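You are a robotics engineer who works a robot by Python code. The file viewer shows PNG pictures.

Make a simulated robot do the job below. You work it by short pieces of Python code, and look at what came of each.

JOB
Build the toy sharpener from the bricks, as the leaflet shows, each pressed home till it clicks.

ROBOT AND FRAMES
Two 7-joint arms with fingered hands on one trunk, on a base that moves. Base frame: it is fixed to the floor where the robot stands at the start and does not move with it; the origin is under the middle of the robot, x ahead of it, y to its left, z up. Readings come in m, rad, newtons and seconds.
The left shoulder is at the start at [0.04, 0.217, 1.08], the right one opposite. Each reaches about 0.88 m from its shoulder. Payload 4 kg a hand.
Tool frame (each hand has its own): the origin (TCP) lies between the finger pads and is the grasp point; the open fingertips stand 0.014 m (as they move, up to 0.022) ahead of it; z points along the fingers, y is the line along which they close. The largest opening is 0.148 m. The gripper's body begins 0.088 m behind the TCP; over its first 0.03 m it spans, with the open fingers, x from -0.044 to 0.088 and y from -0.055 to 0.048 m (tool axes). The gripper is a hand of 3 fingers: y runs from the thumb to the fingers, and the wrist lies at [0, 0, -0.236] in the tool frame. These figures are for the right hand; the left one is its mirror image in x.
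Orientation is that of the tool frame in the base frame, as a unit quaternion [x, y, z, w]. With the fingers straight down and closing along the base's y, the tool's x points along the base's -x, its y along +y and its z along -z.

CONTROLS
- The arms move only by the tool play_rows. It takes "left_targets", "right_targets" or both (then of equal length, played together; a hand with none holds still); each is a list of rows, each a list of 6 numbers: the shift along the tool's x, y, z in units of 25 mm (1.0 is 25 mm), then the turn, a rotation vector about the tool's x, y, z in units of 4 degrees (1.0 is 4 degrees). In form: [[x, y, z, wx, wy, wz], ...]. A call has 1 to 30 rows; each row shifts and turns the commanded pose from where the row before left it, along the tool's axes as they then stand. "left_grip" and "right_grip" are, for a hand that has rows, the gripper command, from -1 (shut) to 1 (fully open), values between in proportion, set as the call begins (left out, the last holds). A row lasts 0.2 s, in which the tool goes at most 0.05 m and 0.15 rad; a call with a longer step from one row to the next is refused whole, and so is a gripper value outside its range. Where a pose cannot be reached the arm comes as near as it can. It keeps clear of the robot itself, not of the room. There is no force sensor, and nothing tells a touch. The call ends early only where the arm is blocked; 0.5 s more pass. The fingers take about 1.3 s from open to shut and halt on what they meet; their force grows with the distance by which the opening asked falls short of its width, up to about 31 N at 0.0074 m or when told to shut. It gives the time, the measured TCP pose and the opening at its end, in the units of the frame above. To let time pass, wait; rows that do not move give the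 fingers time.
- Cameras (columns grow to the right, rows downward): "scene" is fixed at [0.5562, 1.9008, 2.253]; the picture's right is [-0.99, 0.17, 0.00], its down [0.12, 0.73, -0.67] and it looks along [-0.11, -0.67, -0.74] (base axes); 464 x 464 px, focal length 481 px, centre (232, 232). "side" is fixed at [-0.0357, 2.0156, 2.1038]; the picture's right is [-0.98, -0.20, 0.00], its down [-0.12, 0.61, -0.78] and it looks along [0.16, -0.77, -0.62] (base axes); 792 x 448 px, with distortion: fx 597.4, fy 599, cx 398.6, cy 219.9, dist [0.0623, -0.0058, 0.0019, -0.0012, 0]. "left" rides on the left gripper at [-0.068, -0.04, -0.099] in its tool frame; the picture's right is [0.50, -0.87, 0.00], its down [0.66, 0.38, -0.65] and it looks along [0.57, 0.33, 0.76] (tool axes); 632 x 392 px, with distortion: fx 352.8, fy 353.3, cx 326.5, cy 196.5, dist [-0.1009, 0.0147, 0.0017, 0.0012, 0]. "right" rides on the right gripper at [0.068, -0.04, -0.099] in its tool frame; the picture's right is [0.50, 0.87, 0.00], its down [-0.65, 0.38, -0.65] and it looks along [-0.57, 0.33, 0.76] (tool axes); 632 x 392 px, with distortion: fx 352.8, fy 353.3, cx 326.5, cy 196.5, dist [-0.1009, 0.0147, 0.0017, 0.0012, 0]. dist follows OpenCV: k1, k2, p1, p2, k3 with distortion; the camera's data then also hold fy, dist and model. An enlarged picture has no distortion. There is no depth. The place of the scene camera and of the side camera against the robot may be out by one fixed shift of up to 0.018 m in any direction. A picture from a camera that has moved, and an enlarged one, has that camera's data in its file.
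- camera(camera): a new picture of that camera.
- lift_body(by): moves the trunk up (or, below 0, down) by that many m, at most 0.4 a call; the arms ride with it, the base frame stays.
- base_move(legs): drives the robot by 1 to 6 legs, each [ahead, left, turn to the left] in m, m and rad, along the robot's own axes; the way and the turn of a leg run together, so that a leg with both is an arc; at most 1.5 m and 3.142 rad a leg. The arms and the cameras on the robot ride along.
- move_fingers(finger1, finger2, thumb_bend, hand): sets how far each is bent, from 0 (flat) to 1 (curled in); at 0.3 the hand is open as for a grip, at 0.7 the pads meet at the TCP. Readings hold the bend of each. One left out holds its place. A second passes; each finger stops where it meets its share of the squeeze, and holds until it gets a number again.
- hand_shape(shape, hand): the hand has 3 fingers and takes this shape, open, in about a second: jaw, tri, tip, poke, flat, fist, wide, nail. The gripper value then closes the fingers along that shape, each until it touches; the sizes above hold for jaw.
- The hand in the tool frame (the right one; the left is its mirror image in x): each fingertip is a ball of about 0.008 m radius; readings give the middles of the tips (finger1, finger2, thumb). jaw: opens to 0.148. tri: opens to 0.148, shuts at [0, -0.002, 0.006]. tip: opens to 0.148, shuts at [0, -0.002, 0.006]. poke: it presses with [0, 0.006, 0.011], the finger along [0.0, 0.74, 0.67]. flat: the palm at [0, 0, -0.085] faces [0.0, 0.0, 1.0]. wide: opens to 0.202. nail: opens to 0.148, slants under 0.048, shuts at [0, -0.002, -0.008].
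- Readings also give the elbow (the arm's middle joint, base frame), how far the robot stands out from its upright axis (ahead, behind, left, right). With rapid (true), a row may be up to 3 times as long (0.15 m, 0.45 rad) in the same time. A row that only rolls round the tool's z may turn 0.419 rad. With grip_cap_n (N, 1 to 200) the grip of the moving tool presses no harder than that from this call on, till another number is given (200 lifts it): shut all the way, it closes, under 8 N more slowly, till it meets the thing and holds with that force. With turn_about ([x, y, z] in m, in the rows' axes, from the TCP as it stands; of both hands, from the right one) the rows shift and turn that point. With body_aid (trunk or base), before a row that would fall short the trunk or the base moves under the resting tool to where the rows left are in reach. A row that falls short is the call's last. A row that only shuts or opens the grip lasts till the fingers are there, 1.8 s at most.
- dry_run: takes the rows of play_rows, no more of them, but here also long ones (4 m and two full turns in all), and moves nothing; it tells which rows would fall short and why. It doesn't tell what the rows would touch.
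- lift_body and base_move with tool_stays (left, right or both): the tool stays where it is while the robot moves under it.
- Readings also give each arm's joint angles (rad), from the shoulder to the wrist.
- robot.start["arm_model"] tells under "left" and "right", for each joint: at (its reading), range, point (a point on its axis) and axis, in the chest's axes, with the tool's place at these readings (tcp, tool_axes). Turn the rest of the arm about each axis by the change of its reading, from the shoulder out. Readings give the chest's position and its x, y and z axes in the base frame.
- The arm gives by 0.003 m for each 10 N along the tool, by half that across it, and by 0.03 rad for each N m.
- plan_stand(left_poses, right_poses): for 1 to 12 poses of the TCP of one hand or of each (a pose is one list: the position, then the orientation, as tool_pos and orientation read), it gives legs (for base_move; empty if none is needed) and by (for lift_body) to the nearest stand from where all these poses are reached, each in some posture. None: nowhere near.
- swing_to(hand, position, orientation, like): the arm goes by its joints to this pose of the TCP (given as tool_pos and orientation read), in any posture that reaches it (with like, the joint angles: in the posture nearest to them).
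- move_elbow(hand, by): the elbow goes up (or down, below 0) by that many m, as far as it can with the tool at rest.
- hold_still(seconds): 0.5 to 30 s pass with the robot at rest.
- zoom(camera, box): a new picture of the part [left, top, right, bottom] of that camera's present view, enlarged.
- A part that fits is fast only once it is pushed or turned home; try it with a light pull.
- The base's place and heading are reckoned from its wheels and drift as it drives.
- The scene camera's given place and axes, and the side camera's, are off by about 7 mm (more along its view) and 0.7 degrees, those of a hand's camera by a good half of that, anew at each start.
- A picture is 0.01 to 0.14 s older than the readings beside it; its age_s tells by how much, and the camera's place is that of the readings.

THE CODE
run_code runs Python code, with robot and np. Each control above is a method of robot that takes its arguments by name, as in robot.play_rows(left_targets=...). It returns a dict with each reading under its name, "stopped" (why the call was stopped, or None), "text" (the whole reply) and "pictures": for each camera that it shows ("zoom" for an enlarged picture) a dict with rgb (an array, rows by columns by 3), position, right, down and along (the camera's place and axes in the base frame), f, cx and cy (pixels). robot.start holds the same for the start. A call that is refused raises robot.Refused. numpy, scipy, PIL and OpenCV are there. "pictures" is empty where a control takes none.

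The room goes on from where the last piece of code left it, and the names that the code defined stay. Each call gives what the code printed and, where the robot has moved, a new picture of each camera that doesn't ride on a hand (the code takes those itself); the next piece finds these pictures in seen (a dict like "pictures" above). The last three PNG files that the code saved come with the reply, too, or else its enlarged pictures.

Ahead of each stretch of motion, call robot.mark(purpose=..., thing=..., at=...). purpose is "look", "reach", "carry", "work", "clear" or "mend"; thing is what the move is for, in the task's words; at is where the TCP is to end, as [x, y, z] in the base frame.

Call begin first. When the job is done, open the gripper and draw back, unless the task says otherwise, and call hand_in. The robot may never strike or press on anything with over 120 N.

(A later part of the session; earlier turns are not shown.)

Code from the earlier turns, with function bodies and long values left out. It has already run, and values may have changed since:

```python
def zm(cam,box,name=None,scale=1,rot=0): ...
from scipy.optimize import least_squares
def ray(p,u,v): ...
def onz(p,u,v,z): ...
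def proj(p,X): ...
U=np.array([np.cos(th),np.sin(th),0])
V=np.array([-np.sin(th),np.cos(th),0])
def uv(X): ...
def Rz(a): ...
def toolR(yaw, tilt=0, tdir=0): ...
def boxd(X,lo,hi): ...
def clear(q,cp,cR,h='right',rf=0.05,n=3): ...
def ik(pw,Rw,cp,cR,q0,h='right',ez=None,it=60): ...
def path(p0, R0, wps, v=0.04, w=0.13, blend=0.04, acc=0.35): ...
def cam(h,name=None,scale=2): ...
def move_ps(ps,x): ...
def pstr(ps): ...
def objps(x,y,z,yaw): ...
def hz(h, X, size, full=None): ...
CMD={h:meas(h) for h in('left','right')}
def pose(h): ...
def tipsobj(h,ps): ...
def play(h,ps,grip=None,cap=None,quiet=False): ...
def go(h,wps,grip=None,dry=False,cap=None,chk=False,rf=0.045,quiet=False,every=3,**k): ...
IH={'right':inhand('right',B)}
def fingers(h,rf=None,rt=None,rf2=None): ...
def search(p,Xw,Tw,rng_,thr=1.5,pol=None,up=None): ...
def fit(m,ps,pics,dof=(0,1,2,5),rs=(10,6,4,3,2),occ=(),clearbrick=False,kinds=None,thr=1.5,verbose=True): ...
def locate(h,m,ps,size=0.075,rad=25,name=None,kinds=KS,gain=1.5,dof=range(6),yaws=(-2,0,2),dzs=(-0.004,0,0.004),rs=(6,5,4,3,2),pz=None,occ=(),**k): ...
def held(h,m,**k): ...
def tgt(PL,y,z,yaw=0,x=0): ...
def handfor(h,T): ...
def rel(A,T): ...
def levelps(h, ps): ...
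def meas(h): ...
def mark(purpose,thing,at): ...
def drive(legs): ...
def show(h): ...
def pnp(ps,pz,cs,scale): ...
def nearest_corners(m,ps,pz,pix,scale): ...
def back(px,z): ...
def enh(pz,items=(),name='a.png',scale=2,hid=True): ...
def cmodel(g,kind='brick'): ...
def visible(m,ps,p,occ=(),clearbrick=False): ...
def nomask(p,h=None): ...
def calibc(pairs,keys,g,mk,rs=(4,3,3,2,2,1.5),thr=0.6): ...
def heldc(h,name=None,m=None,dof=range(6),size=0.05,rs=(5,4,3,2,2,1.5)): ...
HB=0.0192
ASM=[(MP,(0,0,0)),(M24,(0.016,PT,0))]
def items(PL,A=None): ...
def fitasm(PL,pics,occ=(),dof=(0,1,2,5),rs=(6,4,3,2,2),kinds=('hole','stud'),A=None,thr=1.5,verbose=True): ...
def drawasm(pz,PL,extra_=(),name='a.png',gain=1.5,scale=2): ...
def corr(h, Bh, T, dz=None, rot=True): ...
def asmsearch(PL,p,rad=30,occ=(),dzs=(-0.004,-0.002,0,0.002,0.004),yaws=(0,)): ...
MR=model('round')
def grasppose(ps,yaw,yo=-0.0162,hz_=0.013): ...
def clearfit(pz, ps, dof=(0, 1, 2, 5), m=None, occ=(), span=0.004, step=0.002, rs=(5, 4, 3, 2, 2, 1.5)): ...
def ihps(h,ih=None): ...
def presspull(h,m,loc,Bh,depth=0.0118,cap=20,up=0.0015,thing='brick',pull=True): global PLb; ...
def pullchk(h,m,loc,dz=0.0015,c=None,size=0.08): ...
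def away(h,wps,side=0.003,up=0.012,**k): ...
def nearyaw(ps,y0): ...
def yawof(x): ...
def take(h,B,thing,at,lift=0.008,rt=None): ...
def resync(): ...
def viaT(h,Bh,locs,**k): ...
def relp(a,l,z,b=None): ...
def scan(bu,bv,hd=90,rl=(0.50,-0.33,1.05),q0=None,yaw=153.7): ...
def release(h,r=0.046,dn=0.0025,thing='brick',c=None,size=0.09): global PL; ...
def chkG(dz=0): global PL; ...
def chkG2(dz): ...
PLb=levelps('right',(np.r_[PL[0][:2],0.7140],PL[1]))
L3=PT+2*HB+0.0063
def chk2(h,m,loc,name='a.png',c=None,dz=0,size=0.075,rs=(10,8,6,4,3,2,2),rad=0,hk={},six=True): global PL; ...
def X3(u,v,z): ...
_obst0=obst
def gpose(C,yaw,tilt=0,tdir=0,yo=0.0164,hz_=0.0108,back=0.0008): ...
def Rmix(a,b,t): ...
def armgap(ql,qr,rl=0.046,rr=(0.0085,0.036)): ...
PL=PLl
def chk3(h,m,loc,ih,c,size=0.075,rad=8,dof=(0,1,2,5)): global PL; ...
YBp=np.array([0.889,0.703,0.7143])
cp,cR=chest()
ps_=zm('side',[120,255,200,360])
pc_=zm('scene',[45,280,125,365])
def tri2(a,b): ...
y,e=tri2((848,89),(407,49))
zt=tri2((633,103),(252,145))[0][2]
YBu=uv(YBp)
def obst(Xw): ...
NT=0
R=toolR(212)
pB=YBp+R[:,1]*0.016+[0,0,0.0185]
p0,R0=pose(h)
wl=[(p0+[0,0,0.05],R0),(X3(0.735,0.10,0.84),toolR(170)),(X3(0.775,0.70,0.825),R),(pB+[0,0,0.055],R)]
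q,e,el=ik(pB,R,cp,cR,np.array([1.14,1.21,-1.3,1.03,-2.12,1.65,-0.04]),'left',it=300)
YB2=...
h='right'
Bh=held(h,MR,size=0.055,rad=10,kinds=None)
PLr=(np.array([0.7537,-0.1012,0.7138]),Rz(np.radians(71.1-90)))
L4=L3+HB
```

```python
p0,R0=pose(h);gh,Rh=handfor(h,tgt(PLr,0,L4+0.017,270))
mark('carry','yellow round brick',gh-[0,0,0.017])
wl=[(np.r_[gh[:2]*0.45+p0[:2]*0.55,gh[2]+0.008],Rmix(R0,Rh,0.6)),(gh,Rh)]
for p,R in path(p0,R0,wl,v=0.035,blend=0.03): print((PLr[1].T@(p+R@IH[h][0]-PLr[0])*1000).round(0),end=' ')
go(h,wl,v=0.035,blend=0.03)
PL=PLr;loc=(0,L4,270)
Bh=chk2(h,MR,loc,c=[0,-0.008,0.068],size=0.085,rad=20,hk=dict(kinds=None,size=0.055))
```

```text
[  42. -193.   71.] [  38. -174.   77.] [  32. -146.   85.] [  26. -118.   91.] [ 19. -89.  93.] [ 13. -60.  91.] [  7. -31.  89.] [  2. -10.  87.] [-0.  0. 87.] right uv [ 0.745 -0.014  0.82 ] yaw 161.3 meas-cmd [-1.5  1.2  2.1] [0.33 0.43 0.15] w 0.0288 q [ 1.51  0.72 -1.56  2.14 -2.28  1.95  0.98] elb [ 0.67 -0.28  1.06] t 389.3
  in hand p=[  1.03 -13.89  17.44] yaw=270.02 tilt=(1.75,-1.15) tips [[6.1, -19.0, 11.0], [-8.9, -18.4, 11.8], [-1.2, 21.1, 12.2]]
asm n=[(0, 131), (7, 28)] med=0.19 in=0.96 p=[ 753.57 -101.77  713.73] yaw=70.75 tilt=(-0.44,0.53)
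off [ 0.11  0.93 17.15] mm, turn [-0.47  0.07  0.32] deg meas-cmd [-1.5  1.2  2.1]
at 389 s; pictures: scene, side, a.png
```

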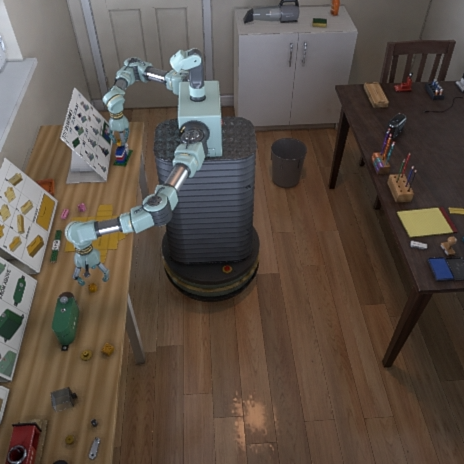

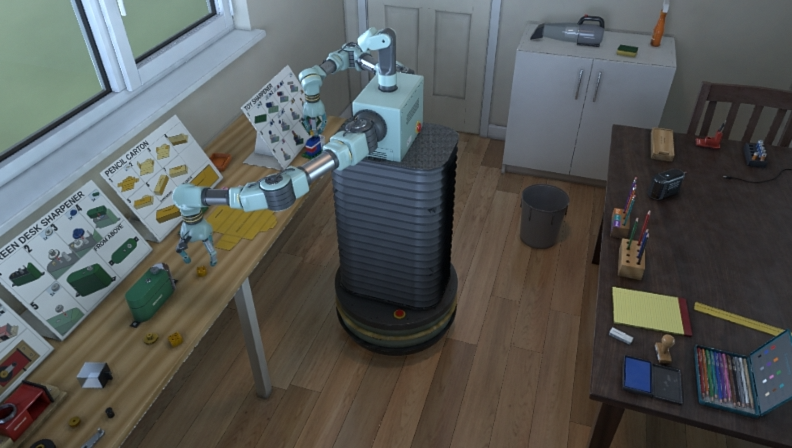

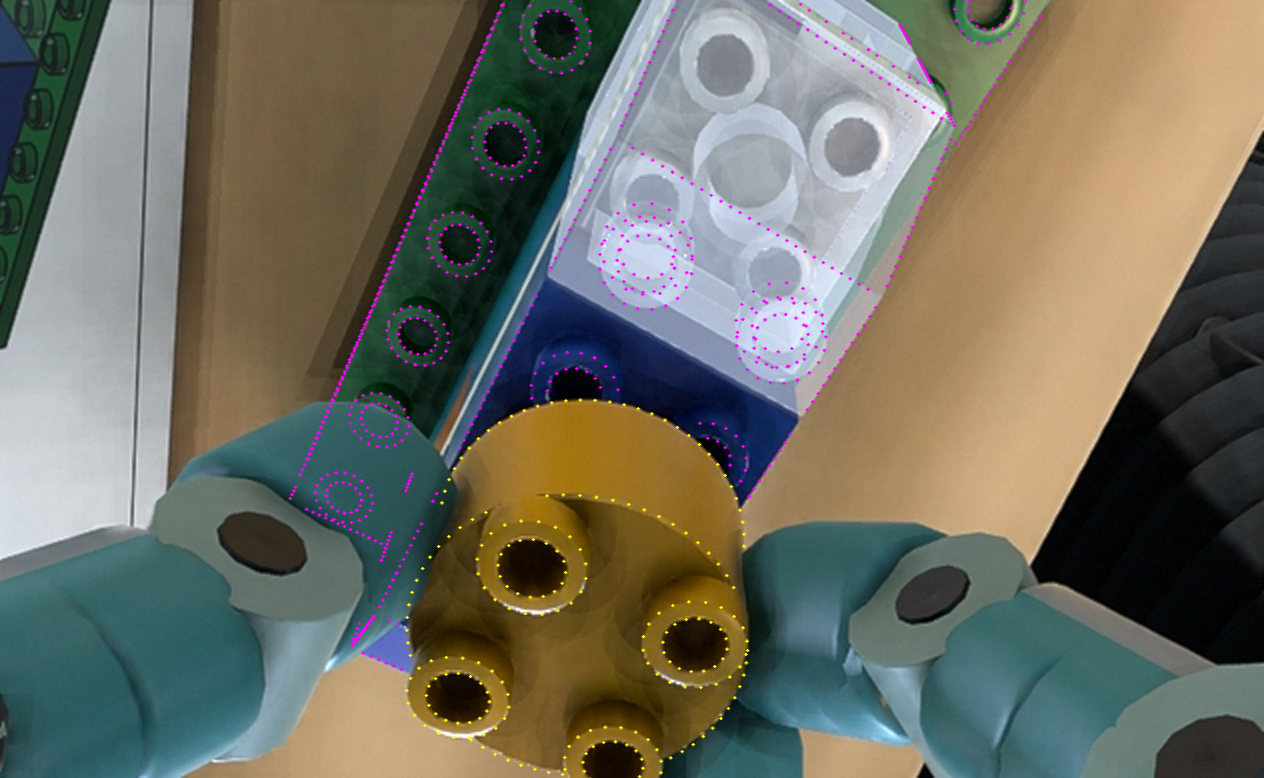

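```python
def fitasm2(PL,p,occ=(),dof=range(6),rs=(3,2,2),verbose=True):
    dof=list(dof)
    for r_ in rs:
        dat=[];its=items(PL)
        for i,(m,ps) in enumerate(its):
            oc=list(occ)+[x for j,x in enumerate(its) if j!=i and not(i==6 and j==9)]
            v=visible(m,ps,p,oc)&np.isin(m['K'],['top','vert'] if m.get('clear') else ['hole','stud','top'] if i in(0,7,8) or i>9 else['hole','stud'])
            if not v.any(): continue
            Xw=ps[0]+m['X'][v]@ps[1].T;q,n,ok,b=search(p,Xw,m['T'][v]@ps[1].T,r_,1.2,m['K'][v]=='hole',ps[1][:,2])
            if ok.any(): dat.append(((Xw[ok]-PL[0])@PL[1],q[ok],n[ok],np.minimum(1,b[ok]/6)**0.5,i))
        def rr(y):
            x=np.zeros(6);x[dof]=y;x[:3]*=1e-3;x[3:]*=0.02;t,R=move_ps(PL,x)
            return np.concatenate([((proj(p,t+X@R.T)-q)*n).sum(1)*w for X,q,n,w,_ in dat]+[y*0.05*r_])
        so=least_squares(rr,np.zeros(len(dof)),loss='cauchy',f_scale=max(0.6,r_/4));x=np.zeros(6);x[dof]=so.x;x[:3]*=1e-3;x[3:]*=0.02;PL=move_ps(PL,x)
    e=np.abs(so.fun[:-len(dof)])
    if verbose: print('asm2 n=%s med=%.2f in=%.2f'%([(d[4],len(d[0])) for d in dat],np.median(e),(e<1).mean()),pstr(PL))
    return PL
P2=fitasm2(PL,chk2.pz,[(MR,Bh)]);print(rel(Bh,tgt(P2,*loc)));PL=P2
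viaT(h,Bh,[(0,L4+0.0062,270)],v=0.008)
Bh=chk2(h,MR,loc,c=[0,-0.012,0.066],size=0.085,rad=8,hk=dict(kinds=None,size=0.055))
P2=fitasm2(PL,chk2.pz,[(MR,Bh)]);print(rel(Bh,tgt(P2,*loc)));drawasm(chk2.pz,P2,[(MR,Bh)])
```

```text
asm2 n=[(0, 204), (2, 10), (3, 11), (6, 141), (7, 56), (8, 4), (9, 104)] med=0.30 in=0.94 p=[ 753.62 -101.78  713.81] yaw=70.78 tilt=(-0.53,0.39)
off [-0.12  0.93 17.07] mm, turn [-0.5  -0.08  0.29] deg
right uv [ 0.745 -0.015  0.809] yaw 161.0 meas-cmd [-0.9  0.   2. ] [-0.03  0.35  0.13] w 0.0288 q [ 1.49  0.72 -1.58  2.15 -2.31  1.94  1.01] elb [ 0.66 -0.27  1.05] t 390.7
  in hand p=[  1.04 -13.86  17.44] yaw=269.92 tilt=(1.74,-1.21) tips [[6.1, -19.0, 10.9], [-8.9, -18.4, 11.8], [-1.2, 21.1, 12.3]]
asm n=[(0, 185), (8, 3)] med=0.28 in=0.95 p=[ 753.68 -100.92  714.71] yaw=70.80 tilt=(-0.50,0.36)
off [0.81 0.14 5.3 ] mm, turn [-0.03 -0.03  0.07] deg meas-cmd [-0.9  0.   2. ]
asm2 n=[(0, 267), (2, 11), (3, 12), (6, 137), (7, 10), (8, 61), (9, 110)] med=0.26 in=0.96 p=[ 753.67 -100.92  714.95] yaw=70.89 tilt=(-0.29,0.09)
off [ 0.56 -0.21  5.06] mm, turn [ 0.25 -0.22 -0.01] deg
at 391 s; pictures: scene, side, a.png
```

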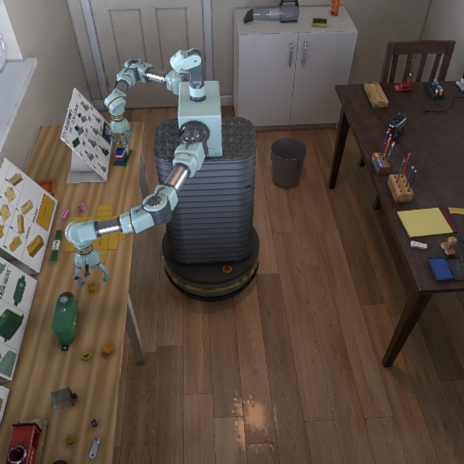

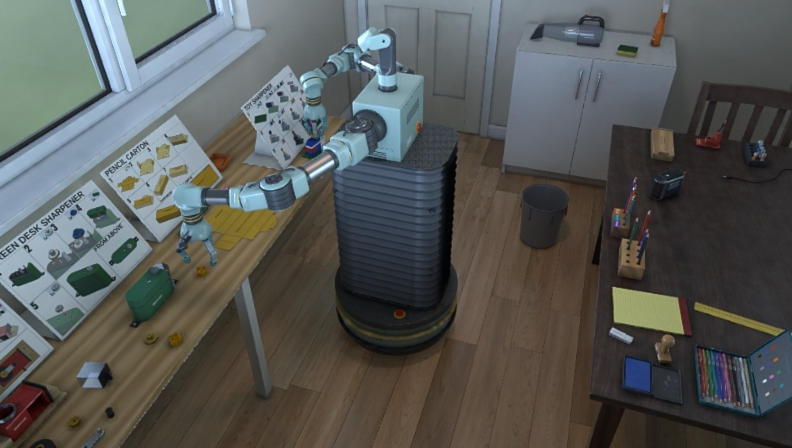

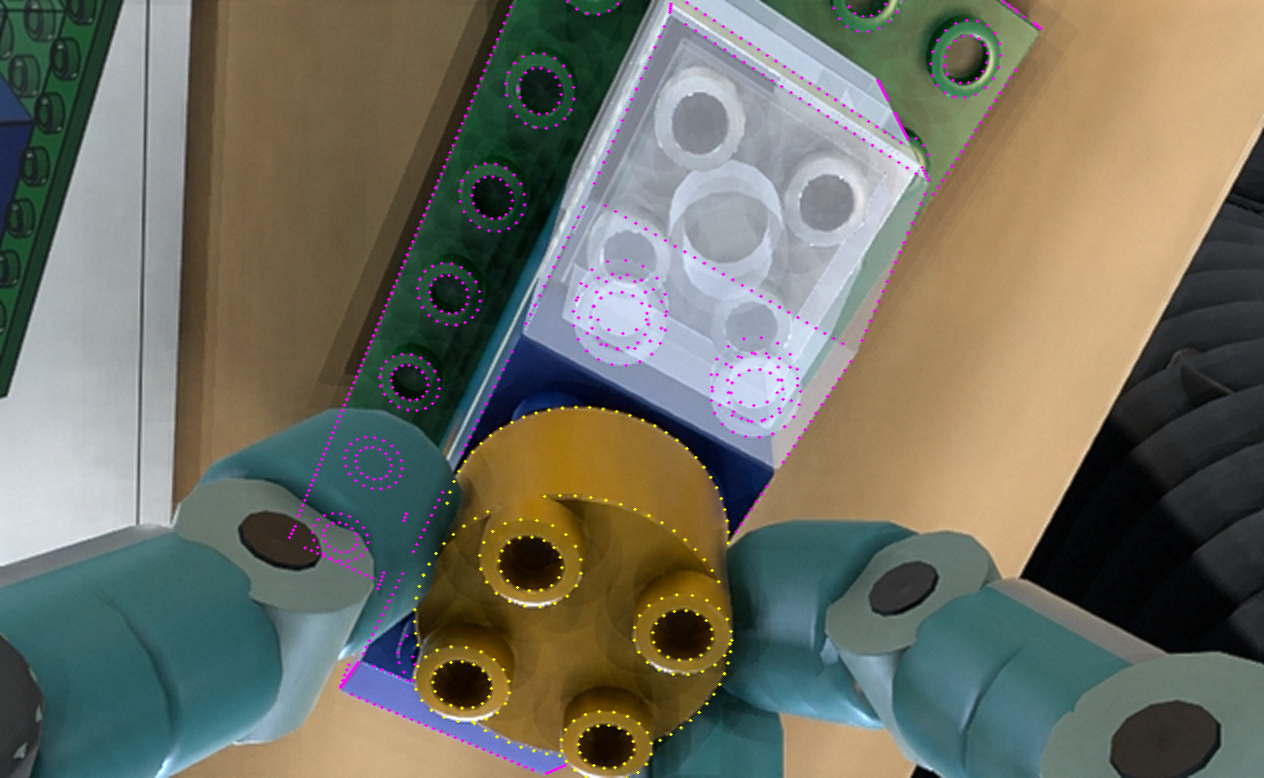

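```python
PL=P2
play(h,[corr(h,Bh,tgt(PL,0,L4+dz,270)) for dz in(0.0047,0.0037,0.0027)])
def chk4(h,m,loc,c,size=0.085,rad=8,name='a.png',hs=0.055):
    global PL
    Bh=held(h,m,verbose=False,rad=8,kinds=None,size=hs);P=levelps(h,PL);pz=hz(h,P[0]+P[1]@c,size);chk2.pz=pz
    if rad: P=asmsearch(P,pz,rad,[(m,Bh)])
    P=fitasm(P,[pz],occ=[(m,Bh)],rs=(8,6,4,3),verbose=False);PL=fitasm2(P,pz,[(m,Bh)])
    print(rel(Bh,tgt(PL,*loc)),'meas-cmd',((meas(h)[0]-CMD[h][0])*1000).round(1));drawasm(pz,PL,[(m,Bh)],name);return Bh
Bh=chk4(h,MR,loc,[0,-0.012,0.066])
```

```text
right uv [ 0.745 -0.015  0.807] yaw 160.8 meas-cmd [-1.2 -0.5  3.1] [-0.31  0.19 -0.05] w 0.0288 q [ 1.48  0.72 -1.58  2.15 -2.31  1.94  1.01] elb [ 0.66 -0.28  1.05] t 391.4
  in hand p=[  1.05 -13.86  17.42] yaw=269.93 tilt=(1.76,-1.23) tips [[6.1, -19.0, 10.9], [-8.9, -18.4, 11.8], [-1.2, 21.1, 12.2]]
asm2 n=[(0, 263), (2, 11), (3, 12), (6, 136), (7, 9), (8, 61), (9, 113)] med=0.23 in=0.96 p=[753.26 -99.87 713.21] yaw=70.90 tilt=(-0.22,-0.26)
off [0.47 0.49 4.46] mm, turn [ 0.17 -0.28 -0.02] deg meas-cmd [-1.2 -0.5  3.1]
at 391 s; pictures: scene, side, a.png
```

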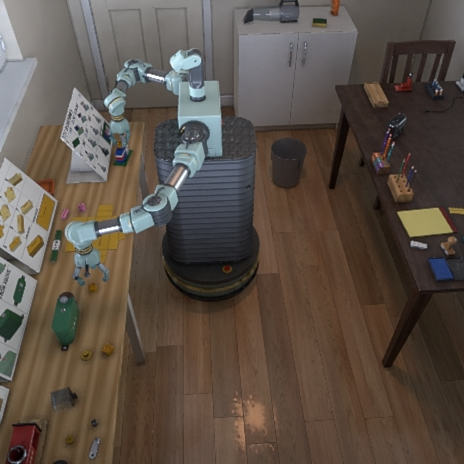

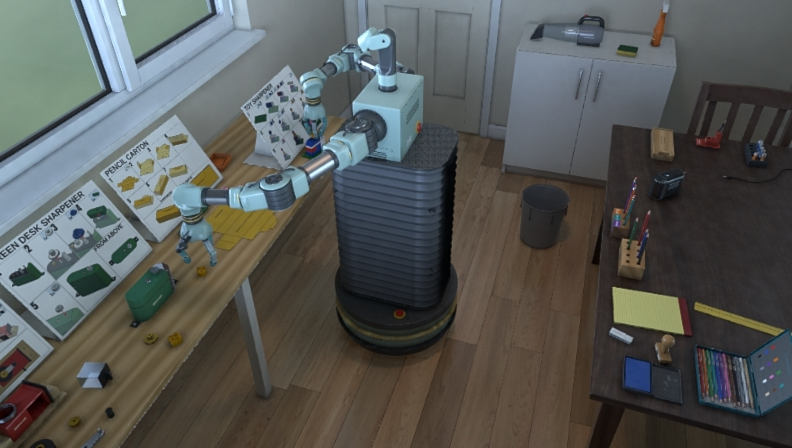

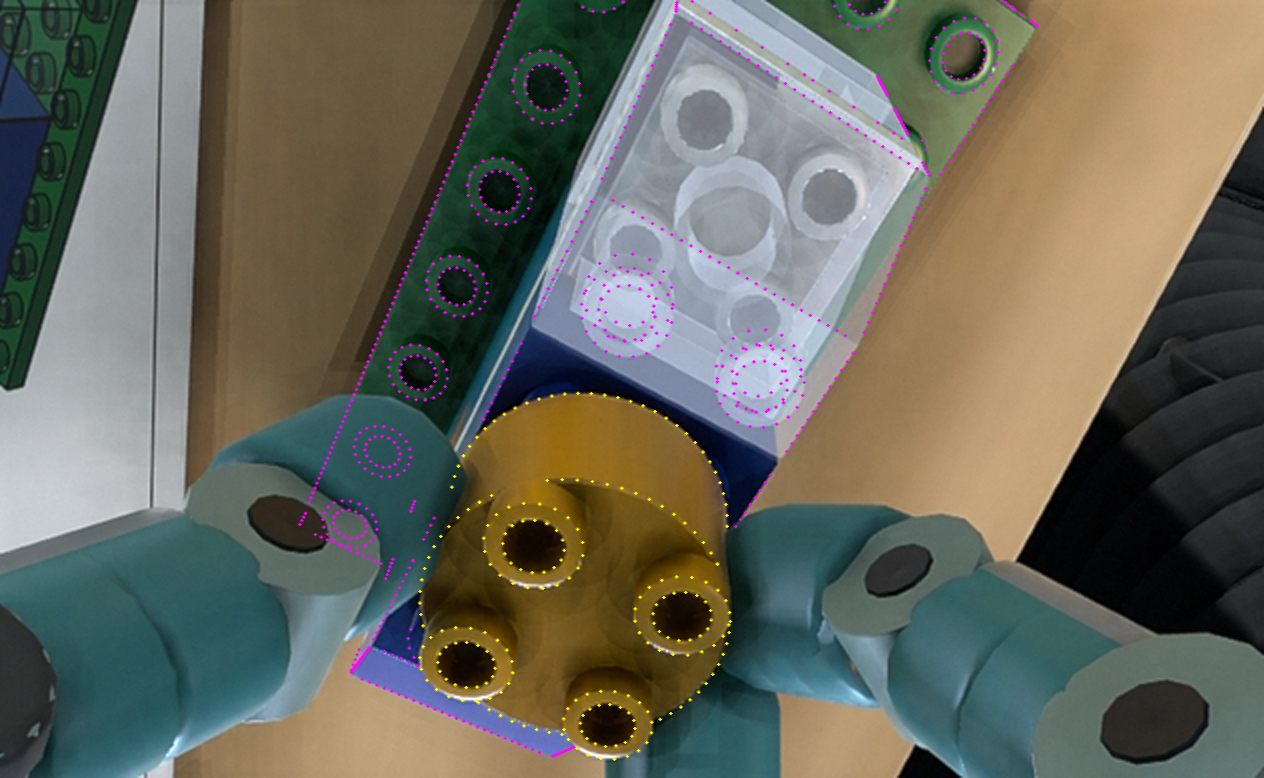

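```python
def pullchk2(h,m,loc,c,size=0.085,dz=0.0015):
    P=levelps(h,(PLb[0]+[0,0,dz],PLb[1]));pz=hz(h,P[0]+P[1]@c,size);oc=[(m,tgt(P,*loc))];pullchk.pz=pz
    P=fitasm(asmsearch(P,pz,20,oc),[pz],occ=oc,verbose=False);P=fitasm2(P,pz,oc);print('plate rose by %.2f mm'%((P[0][2]-PLb[0][2])*1000))
    Bh=held(h,m,verbose=False,rad=12,kinds=None,size=0.055);print(fit.txt,rel(Bh,tgt(P,*loc)));drawasm(pz,P,[(m,tgt(P,*loc))]);return P
presspull(h,MR,loc,Bh,depth=0.0127,thing='yellow round brick')
P=pullchk2(h,MR,loc,[0,-0.012,0.066])
enh(presspull.pz,name='b.png',scale=2)
zm('side',[298,120,338,155],'c.png',1.5);
```

```text
pressed: meas-cmd [-0.2  1.4  8.9] [0.7, 0.71, 0.55]
right uv [ 0.746 -0.012  0.803] yaw 160.8 meas-cmd [-0.1  2.2  2.1] [-0.16  0.16 -0.05] w 0.0291 q [ 1.48  0.72 -1.58  2.15 -2.32  1.93  1.02] elb [ 0.67 -0.27  1.05] t 394.1
asm2 n=[(0, 244), (2, 11), (3, 12), (6, 78), (7, 6), (8, 51), (9, 88)] med=0.44 in=0.80 p=[ 750.64 -100.44  715.46] yaw=71.99 tilt=(-0.01,0.01)
plate rose by 2.25 mm
  in hand p=[  1.74 -13.17  16.64] yaw=268.45 tilt=(1.88,-3.12) tips [[3.3, -19.7, 11.0], [-8.8, -18.1, 10.9], [-1.4, 21.4, 12.2]]
fit n=197 med=0.28 in=0.89  off [-0.14  1.58  0.03] mm, turn [-1.61  0.21  0.3 ] deg
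at 394 s; pictures: scene, side, a.png, b.png, c.png
```

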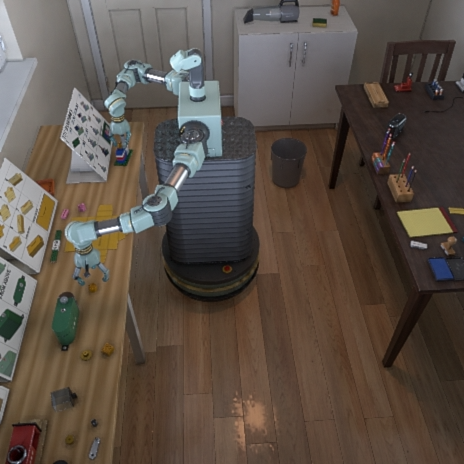

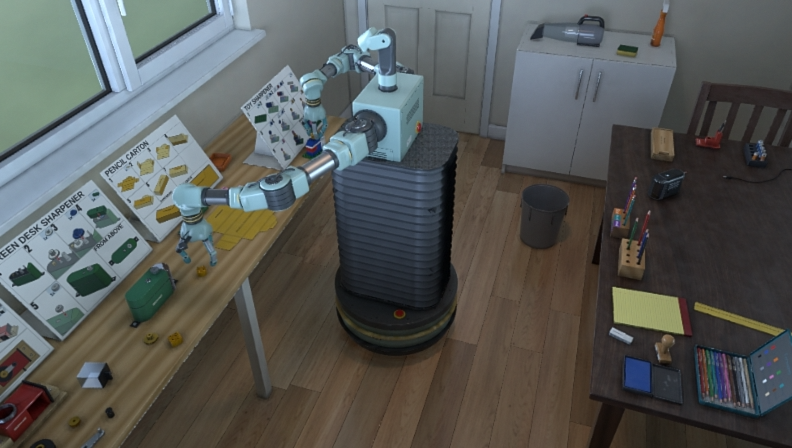

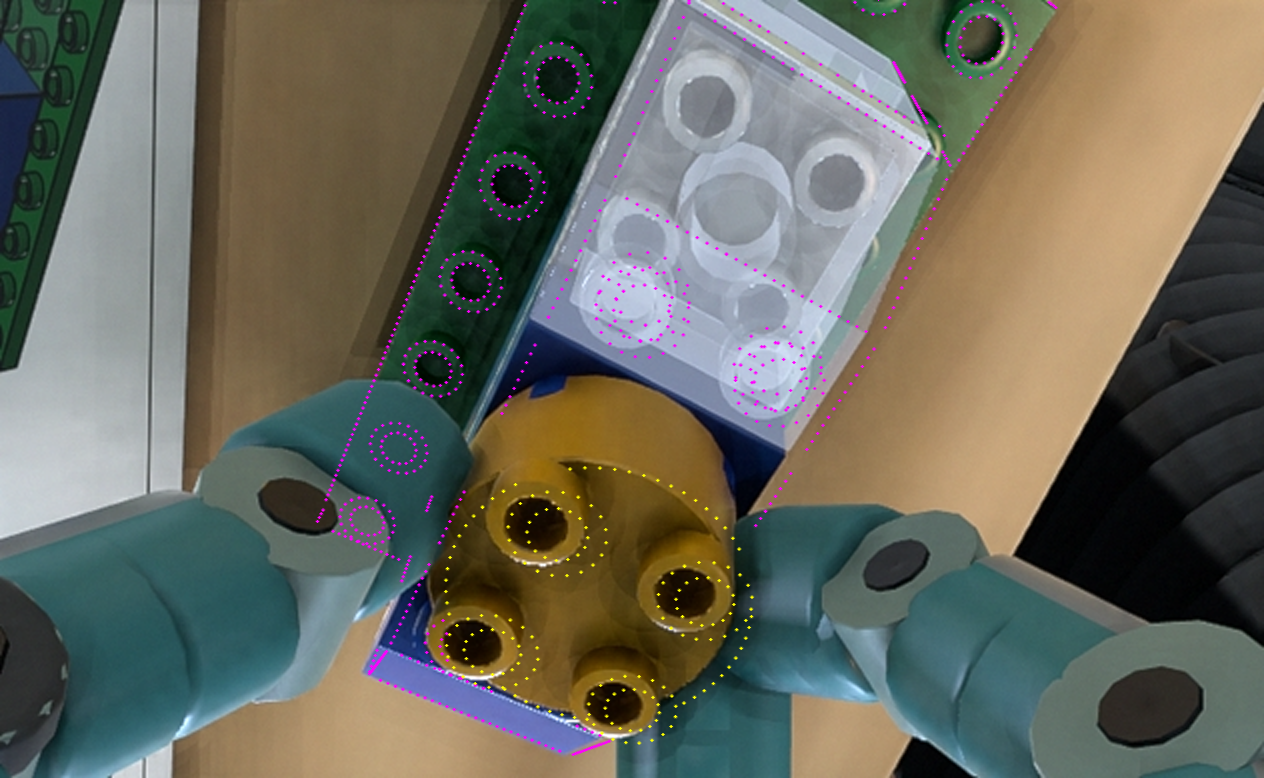

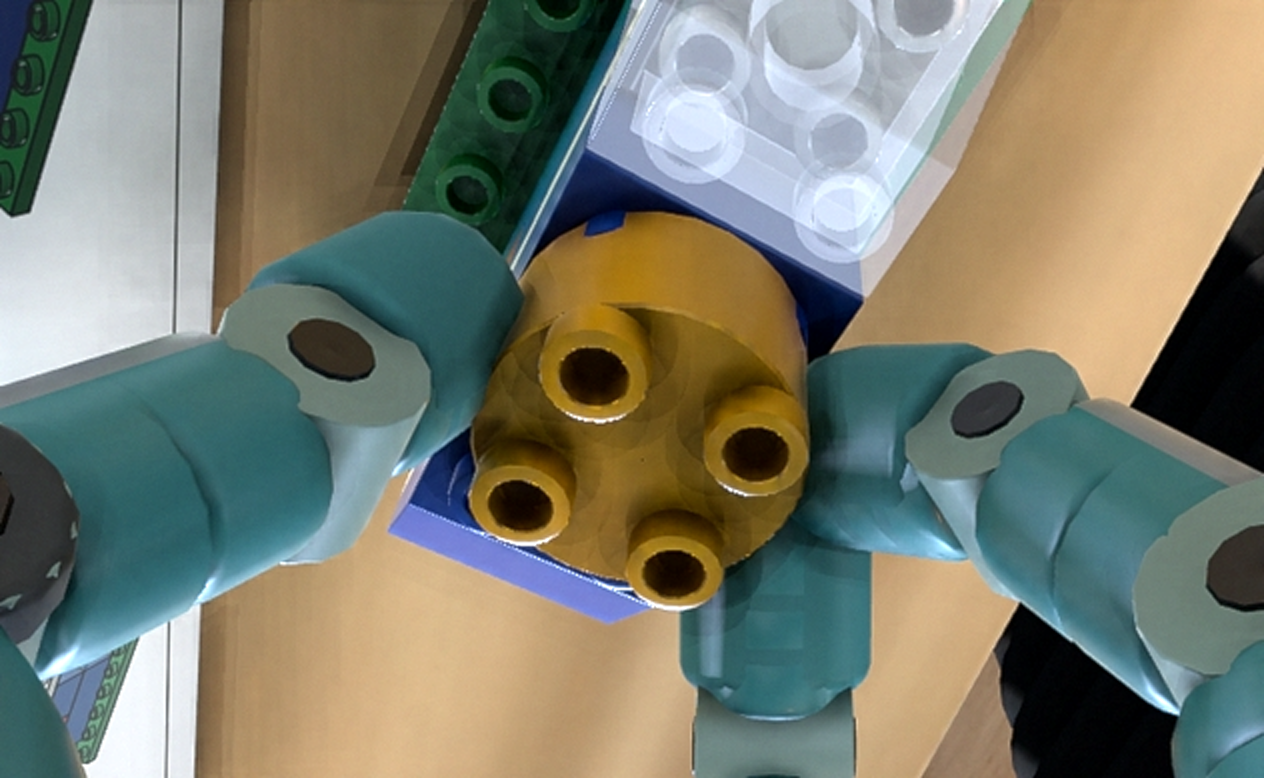

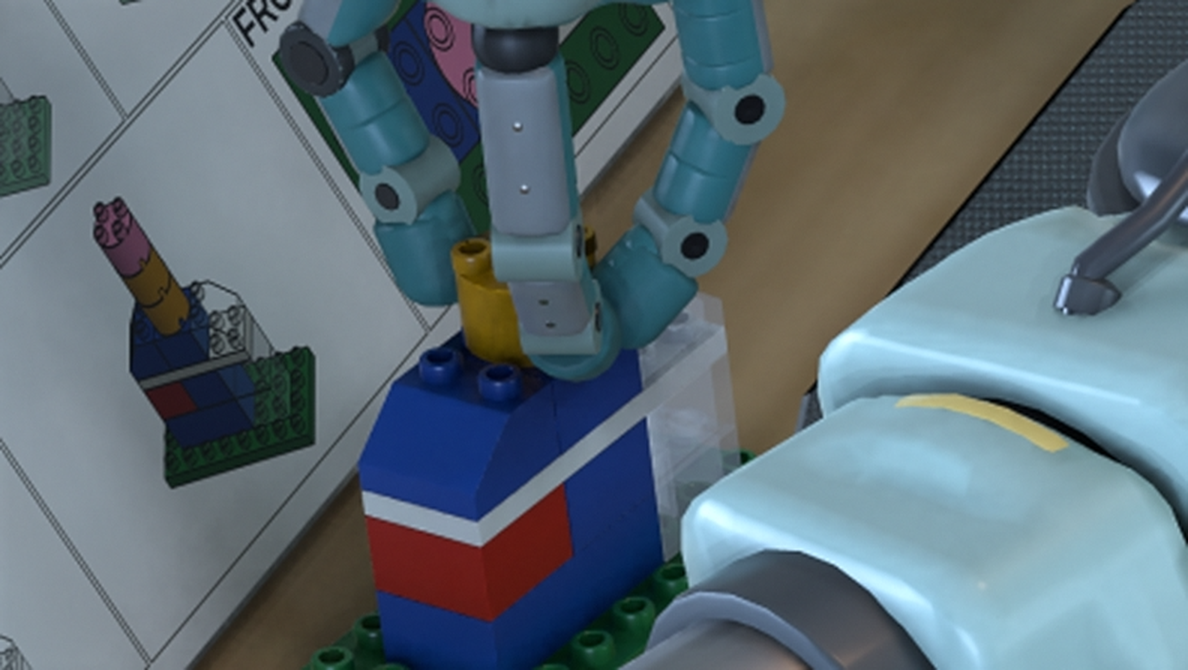

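```python
Bh=ihps(h) if False else (pose(h)[0]+pose(h)[1]@IH[h][0],pose(h)[1]@IH[h][1])
T0=tgt((np.zeros(3),np.eye(3)),*loc);Rp=Bh[1]@T0[1].T;P=(Bh[0]-Rp@T0[0],Rp)
P=fitasm2(P,pullchk.pz,[(MR,Bh)],rs=(6,4,3,2,2));print(rel(Bh,tgt(P,*loc)),'rose',(P[0][2]-PLb[0][2])*1000)
drawasm(pullchk.pz,P,[(MR,tgt(P,*loc))])
```

```text
asm2 n=[(0, 252), (2, 11), (3, 12), (6, 137), (7, 5), (8, 85), (9, 110)] med=0.25 in=0.94 p=[ 750.49 -100.3   715.61] yaw=72.24 tilt=(1.42,-0.57)
off [-0.19 -0.09 -0.09] mm, turn [-0.07  0.09  0.06] deg rose 2.3962609699531567
at 394 s; pictures: a.png
```

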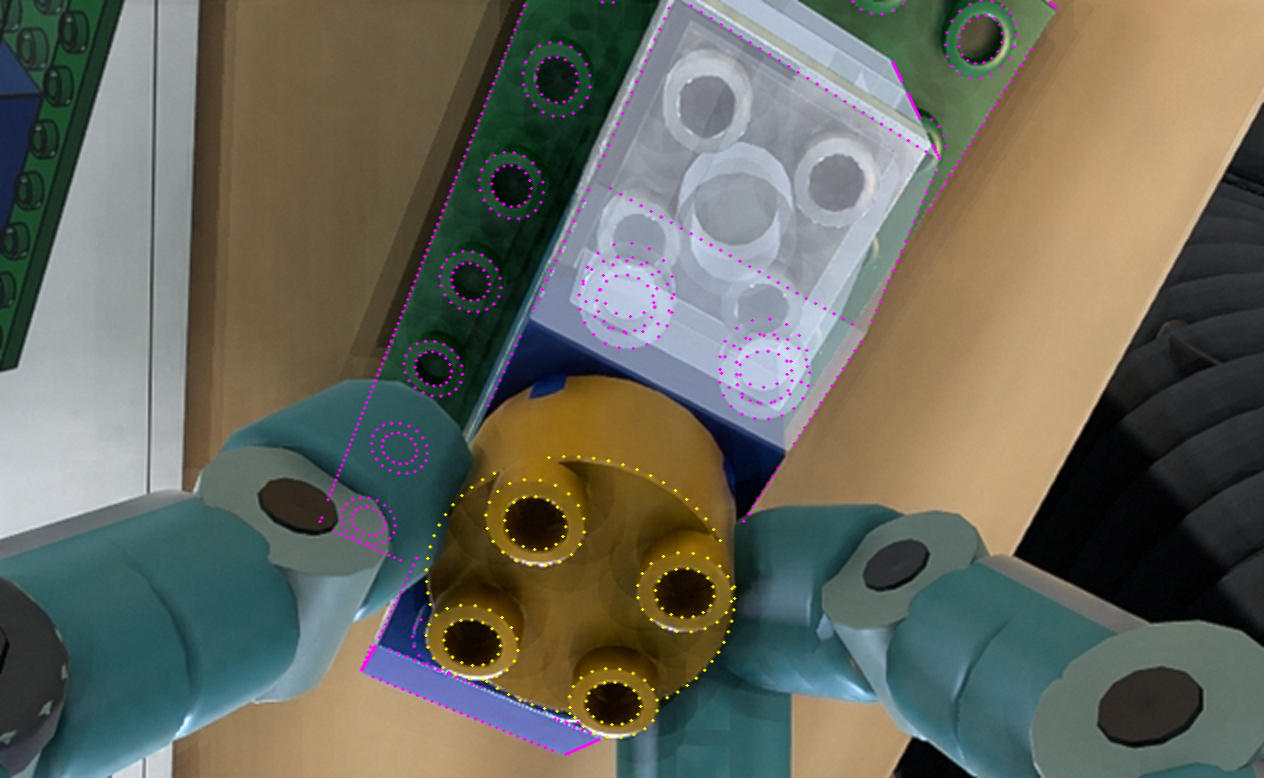

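```python
ASM.append((MR,loc));NT=1
release(h,thing='yellow round brick',c=[0,-0.012,0.066],dn=0.0024)
PL=fitasm2(PL,release.pz,rs=(5,3,2,2));drawasm(release.pz,PL,name='a.png');PLr=PL
p0,R0=pose(h);PARK=X3(0.715,-0.25,0.865)
mark('clear','yellow round brick',PARK)
wl=[(p0+[0,0,0.045],R0),(PARK,R0)]
go(h,wl,chk=True,rf=0.046,every=2,v=0.04,blend=0.02,dry=True)
```

```text
t 396.3 w 0.076 [0.5, 0.5, 0.49] [[0.0393, 0.0228, 0.0056], [-0.04, 0.0233, 0.0063], [-0.0003, -0.0462, 0.0057]] []
asm n=[(0, 238), (8, 9), (10, 143)] med=0.23 in=0.94 p=[ 752.91 -100.94  713.67] yaw=72.91 tilt=(-0.15,-0.16)
[ 0.7594 -0.019   0.7137]
asm2 n=[(0, 321), (2, 11), (3, 12), (6, 135), (7, 13), (8, 96), (9, 107), (10, 193)] med=0.28 in=0.91 p=[ 752.98 -100.98  713.82] yaw=72.91 tilt=(-0.20,-0.21)
0 [ 0.746 -0.014  0.811] [ 1.49  0.72 -1.57  2.13 -2.31  1.93  0.99] 0.0 [ 0.66 -0.27  1.05] [(0.007, 'model', 'Ttip'), (0.067, 'leaf', 'Ttip'), (0.08, 'table', 'Ftip')]
2 [ 0.742 -0.04   0.846] [ 1.57  0.8  -1.55  2.16 -2.24  1.97  0.92] 0.0 [ 0.65 -0.3   1.08] [(0.027, 'model', 'Ftip'), (0.087, 'leaf', 'Ttip'), (0.116, 'table', 'Ftip')]
4 [ 0.733 -0.109  0.853] [ 1.6   1.   -1.57  2.18 -2.22  1.96  0.75] 0.0 [ 0.59 -0.34  1.08] [(0.046, 'model', 'Ftip'), (0.098, 'leaf', 'Ttip'), (0.115, 'rib', 'Ttip')]
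6 [ 0.724 -0.179  0.859] [ 1.64  1.18 -1.6   2.15 -2.2   1.95  0.54] 0.0 [ 0.53 -0.38  1.09] [(0.09, 'model', 'Ftip'), (0.109, 'leaf', 'Ttip'), (0.11, 'rib', 'Ttip')]
8 [ 0.717 -0.238  0.864] [ 1.68  1.32 -1.63  2.08 -2.2   1.96  0.33] 0.0 [ 0.49 -0.4   1.09] [(0.118, 'leaf', 'Ttip'), (0.133, 'table', 'Ftip'), (0.134, 'rib', 'Ttip')]
9 [ 0.715 -0.25   0.865] [ 1.69  1.34 -1.64  2.07 -2.2   1.97  0.29] 0.0 [ 0.48 -0.4   1.09] [(0.12, 'leaf', 'Ttip'), (0.134, 'table', 'Ftip'), (0.141, 'rib', 'Ttip')]
worst (0.007, 'model', 'Ttip', 0)
10 rows; every row is in reach
at 396 s; pictures: scene, side, a.png
```

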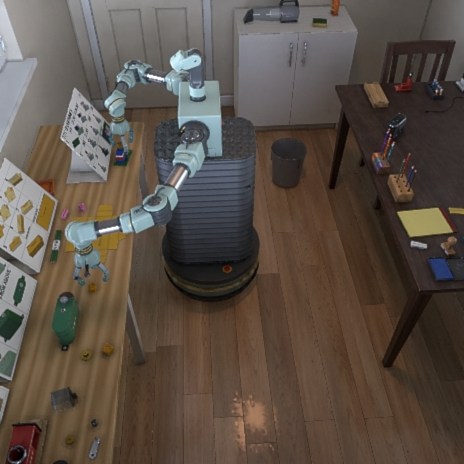

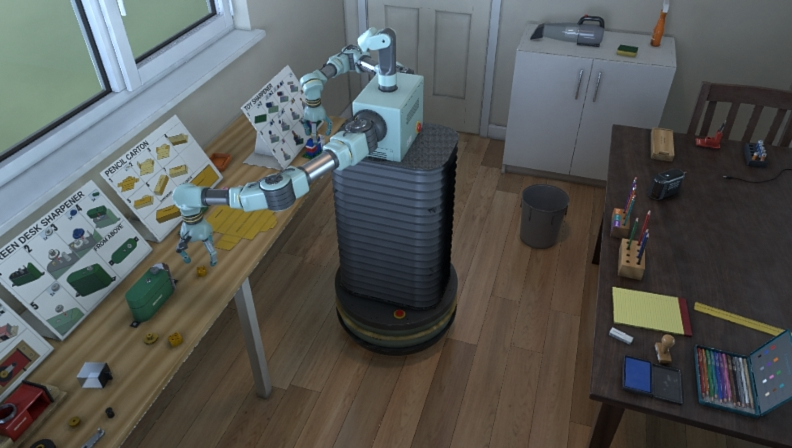

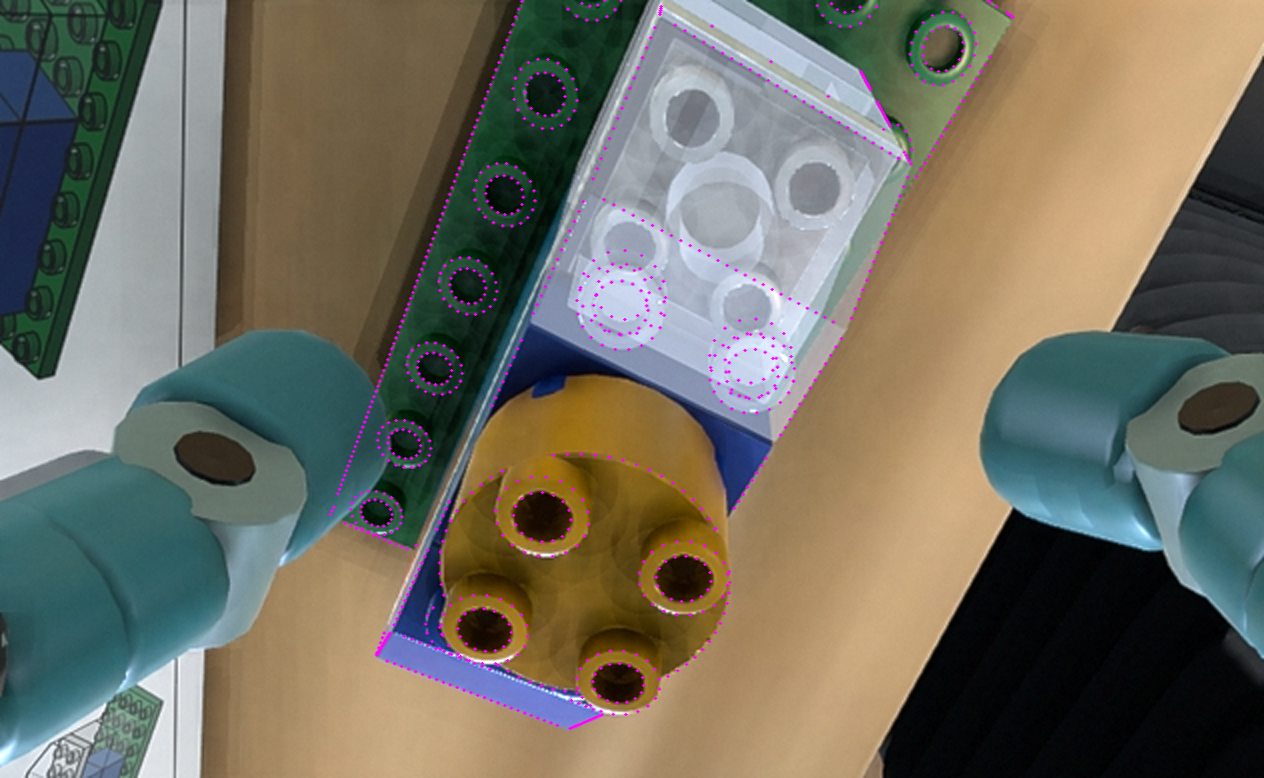

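```python
go(h,wl,v=0.04,blend=0.02)
cam('right','c.png',2)
h='left'
A=locate(h,MR,levelps(h,YB2),size=0.07,rad=15,dof=(0,1,2,5),kinds=None)
g,gR=grasppose(A,nearyaw(A,212),yo=-0.0158,hz_=0.0125)
mark('reach','second yellow round brick',g)
fingers(h,0.0085,None)
go(h,[(g+[0,0,0.035],gR),(g+[0,0,0.015],gR)],v=0.015,blend=0.008)
A=locate(h,MR,levelps(h,A),size=0.06,rad=20,dof=(0,1,2,5),kinds=None,name='a.png');print(tipsobj(h,A))
```

```text
right uv [ 0.717 -0.249  0.868] yaw 160.9 meas-cmd [1.6 0.4 2.8] [0.16 0.1  0.03] w 0.0757 q [ 1.69  1.34 -1.61  2.08 -2.21  2.    0.28] elb [ 0.48 -0.4   1.09] t 398.8
fit n=227 med=0.31 in=0.86 p=[891.35 701.94 711.2 ] yaw=30.29 tilt=(0.07,0.35)
t 400.2 w 0.0412 [0.65, 0.66, 0.49] [[-14.1, 8.1, 8.8], [11.9, 5.8, 7.3], [-0.3, -47.0, 5.0]] []
left uv [0.795 0.786 0.747] yaw 210.5 meas-cmd [-2.   1.7  2.4] [0.31 0.08 0.2 ] w 0.0368 q [ 1.31  1.24 -1.51  1.09 -2.05  1.63  0.01] elb [0.53 0.72 1.04] t 401.7
fit n=218 med=0.46 in=0.83 p=[891.52 702.62 712.96] yaw=30.20 tilt=(-0.08,0.32)
[[ -8.7 -21.4  26.3]
 [  9.9 -21.2  26. ]
 [  0.3  29.3  25.7]]
at 402 s; pictures: scene, side, c.png, a.png
```

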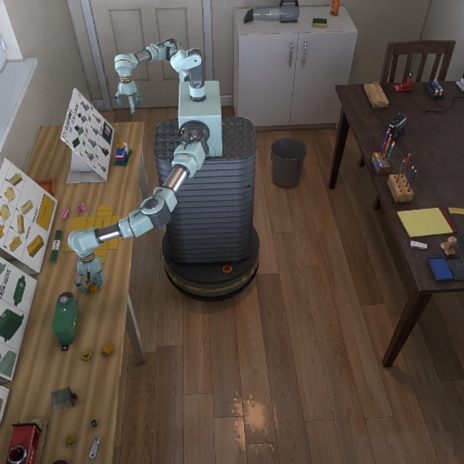

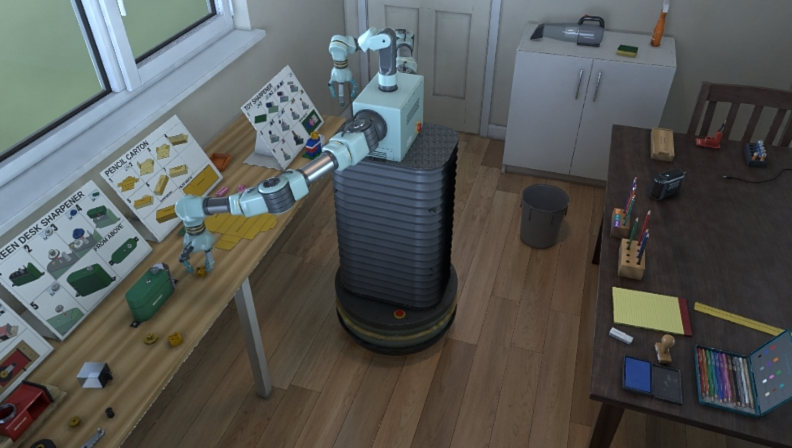

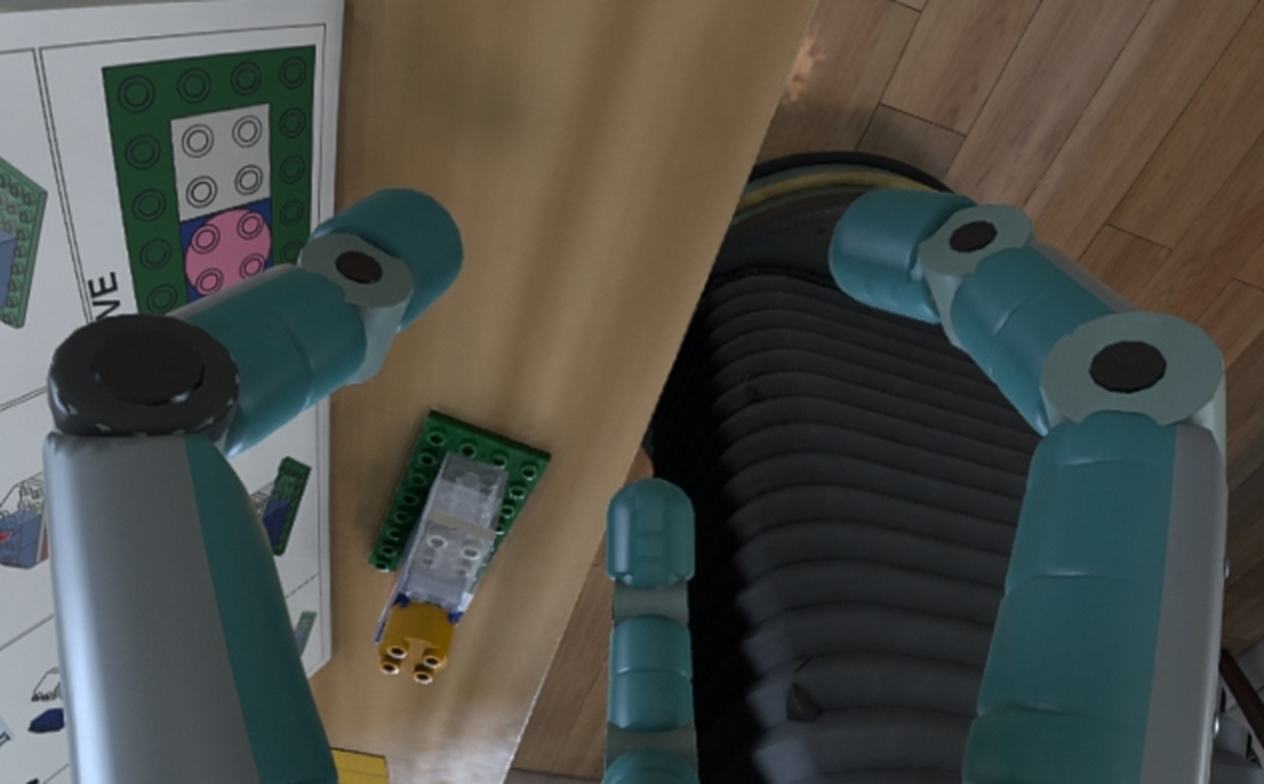

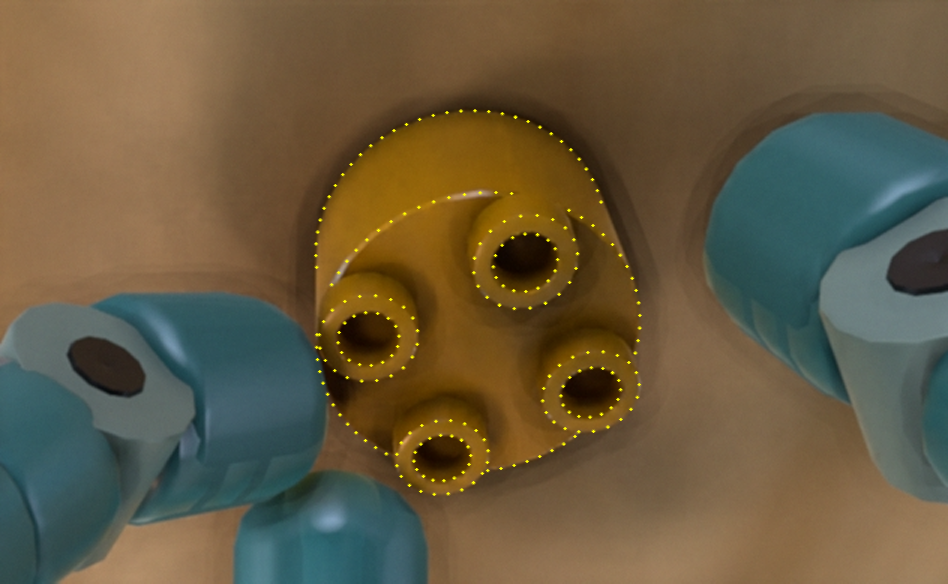

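```python
g,gR=grasppose(A,nearyaw(A,212),yo=-0.0156,hz_=0.0122)
go(h,[(g,gR)],v=0.012)
B=locate(h,MR,A,size=0.055,rad=8,dof=(0,1,2,5),kinds=None);t=tipsobj(h,B);print(t);assert 9<t[:,2].mean()<15 and abs(t[2,0])<3
L5=L4+HB
PLl=(np.array([0.7510,-0.1028,0.7155]),Rz(np.radians(72.9-90)))
take(h,B,'second yellow round brick',tgt(PLl,0,L5+0.018)[0])
Bh=held(h,MR,size=0.055,rad=12,name='a.png',kinds=None)
for k in (0,90,180,270): print(k,yawof(handfor(h,tgt(PLl,0,L5+0.014,k))[1]))
```

```text
left uv [0.796 0.787 0.733] yaw 210.5 meas-cmd [-2.   1.3  1.8] [0.31 0.08 0.29] w 0.0368 q [ 1.28  1.23 -1.51  1.06 -2.03  1.59  0.01] elb [0.53 0.71 1.04] t 402.9
fit n=222 med=0.41 in=0.84 p=[892.73 702.8  713.08] yaw=29.67 tilt=(-0.07,0.32)
[[ -9.6 -21.9  12.6]
 [  9.  -21.6  12.3]
 [ -0.9  28.8  12. ]]
t 404.2 w 0.0266 [0.68, 0.68, 0.56] [[-9.8, 5.7, 6.2], [7.5, 5.3, 6.9], [-0.3, -33.7, 6.1]] []
fit n=196 med=0.32 in=0.87 p=[889.43 702.64 721.98] yaw=23.43 tilt=(1.71,0.25)
  in hand p=[ -1.07 -13.81  17.18] yaw=276.76 tilt=(0.64,-1.61) tips [[-4.2, -19.5, 11.2], [9.0, -17.9, 12.2], [-1.4, 21.9, 11.6]]
0 259.6798956587972
90 349.6798956587972
180 79.67989565879718
270 169.67989565879716
at 406 s; pictures: scene, side, a.png
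```

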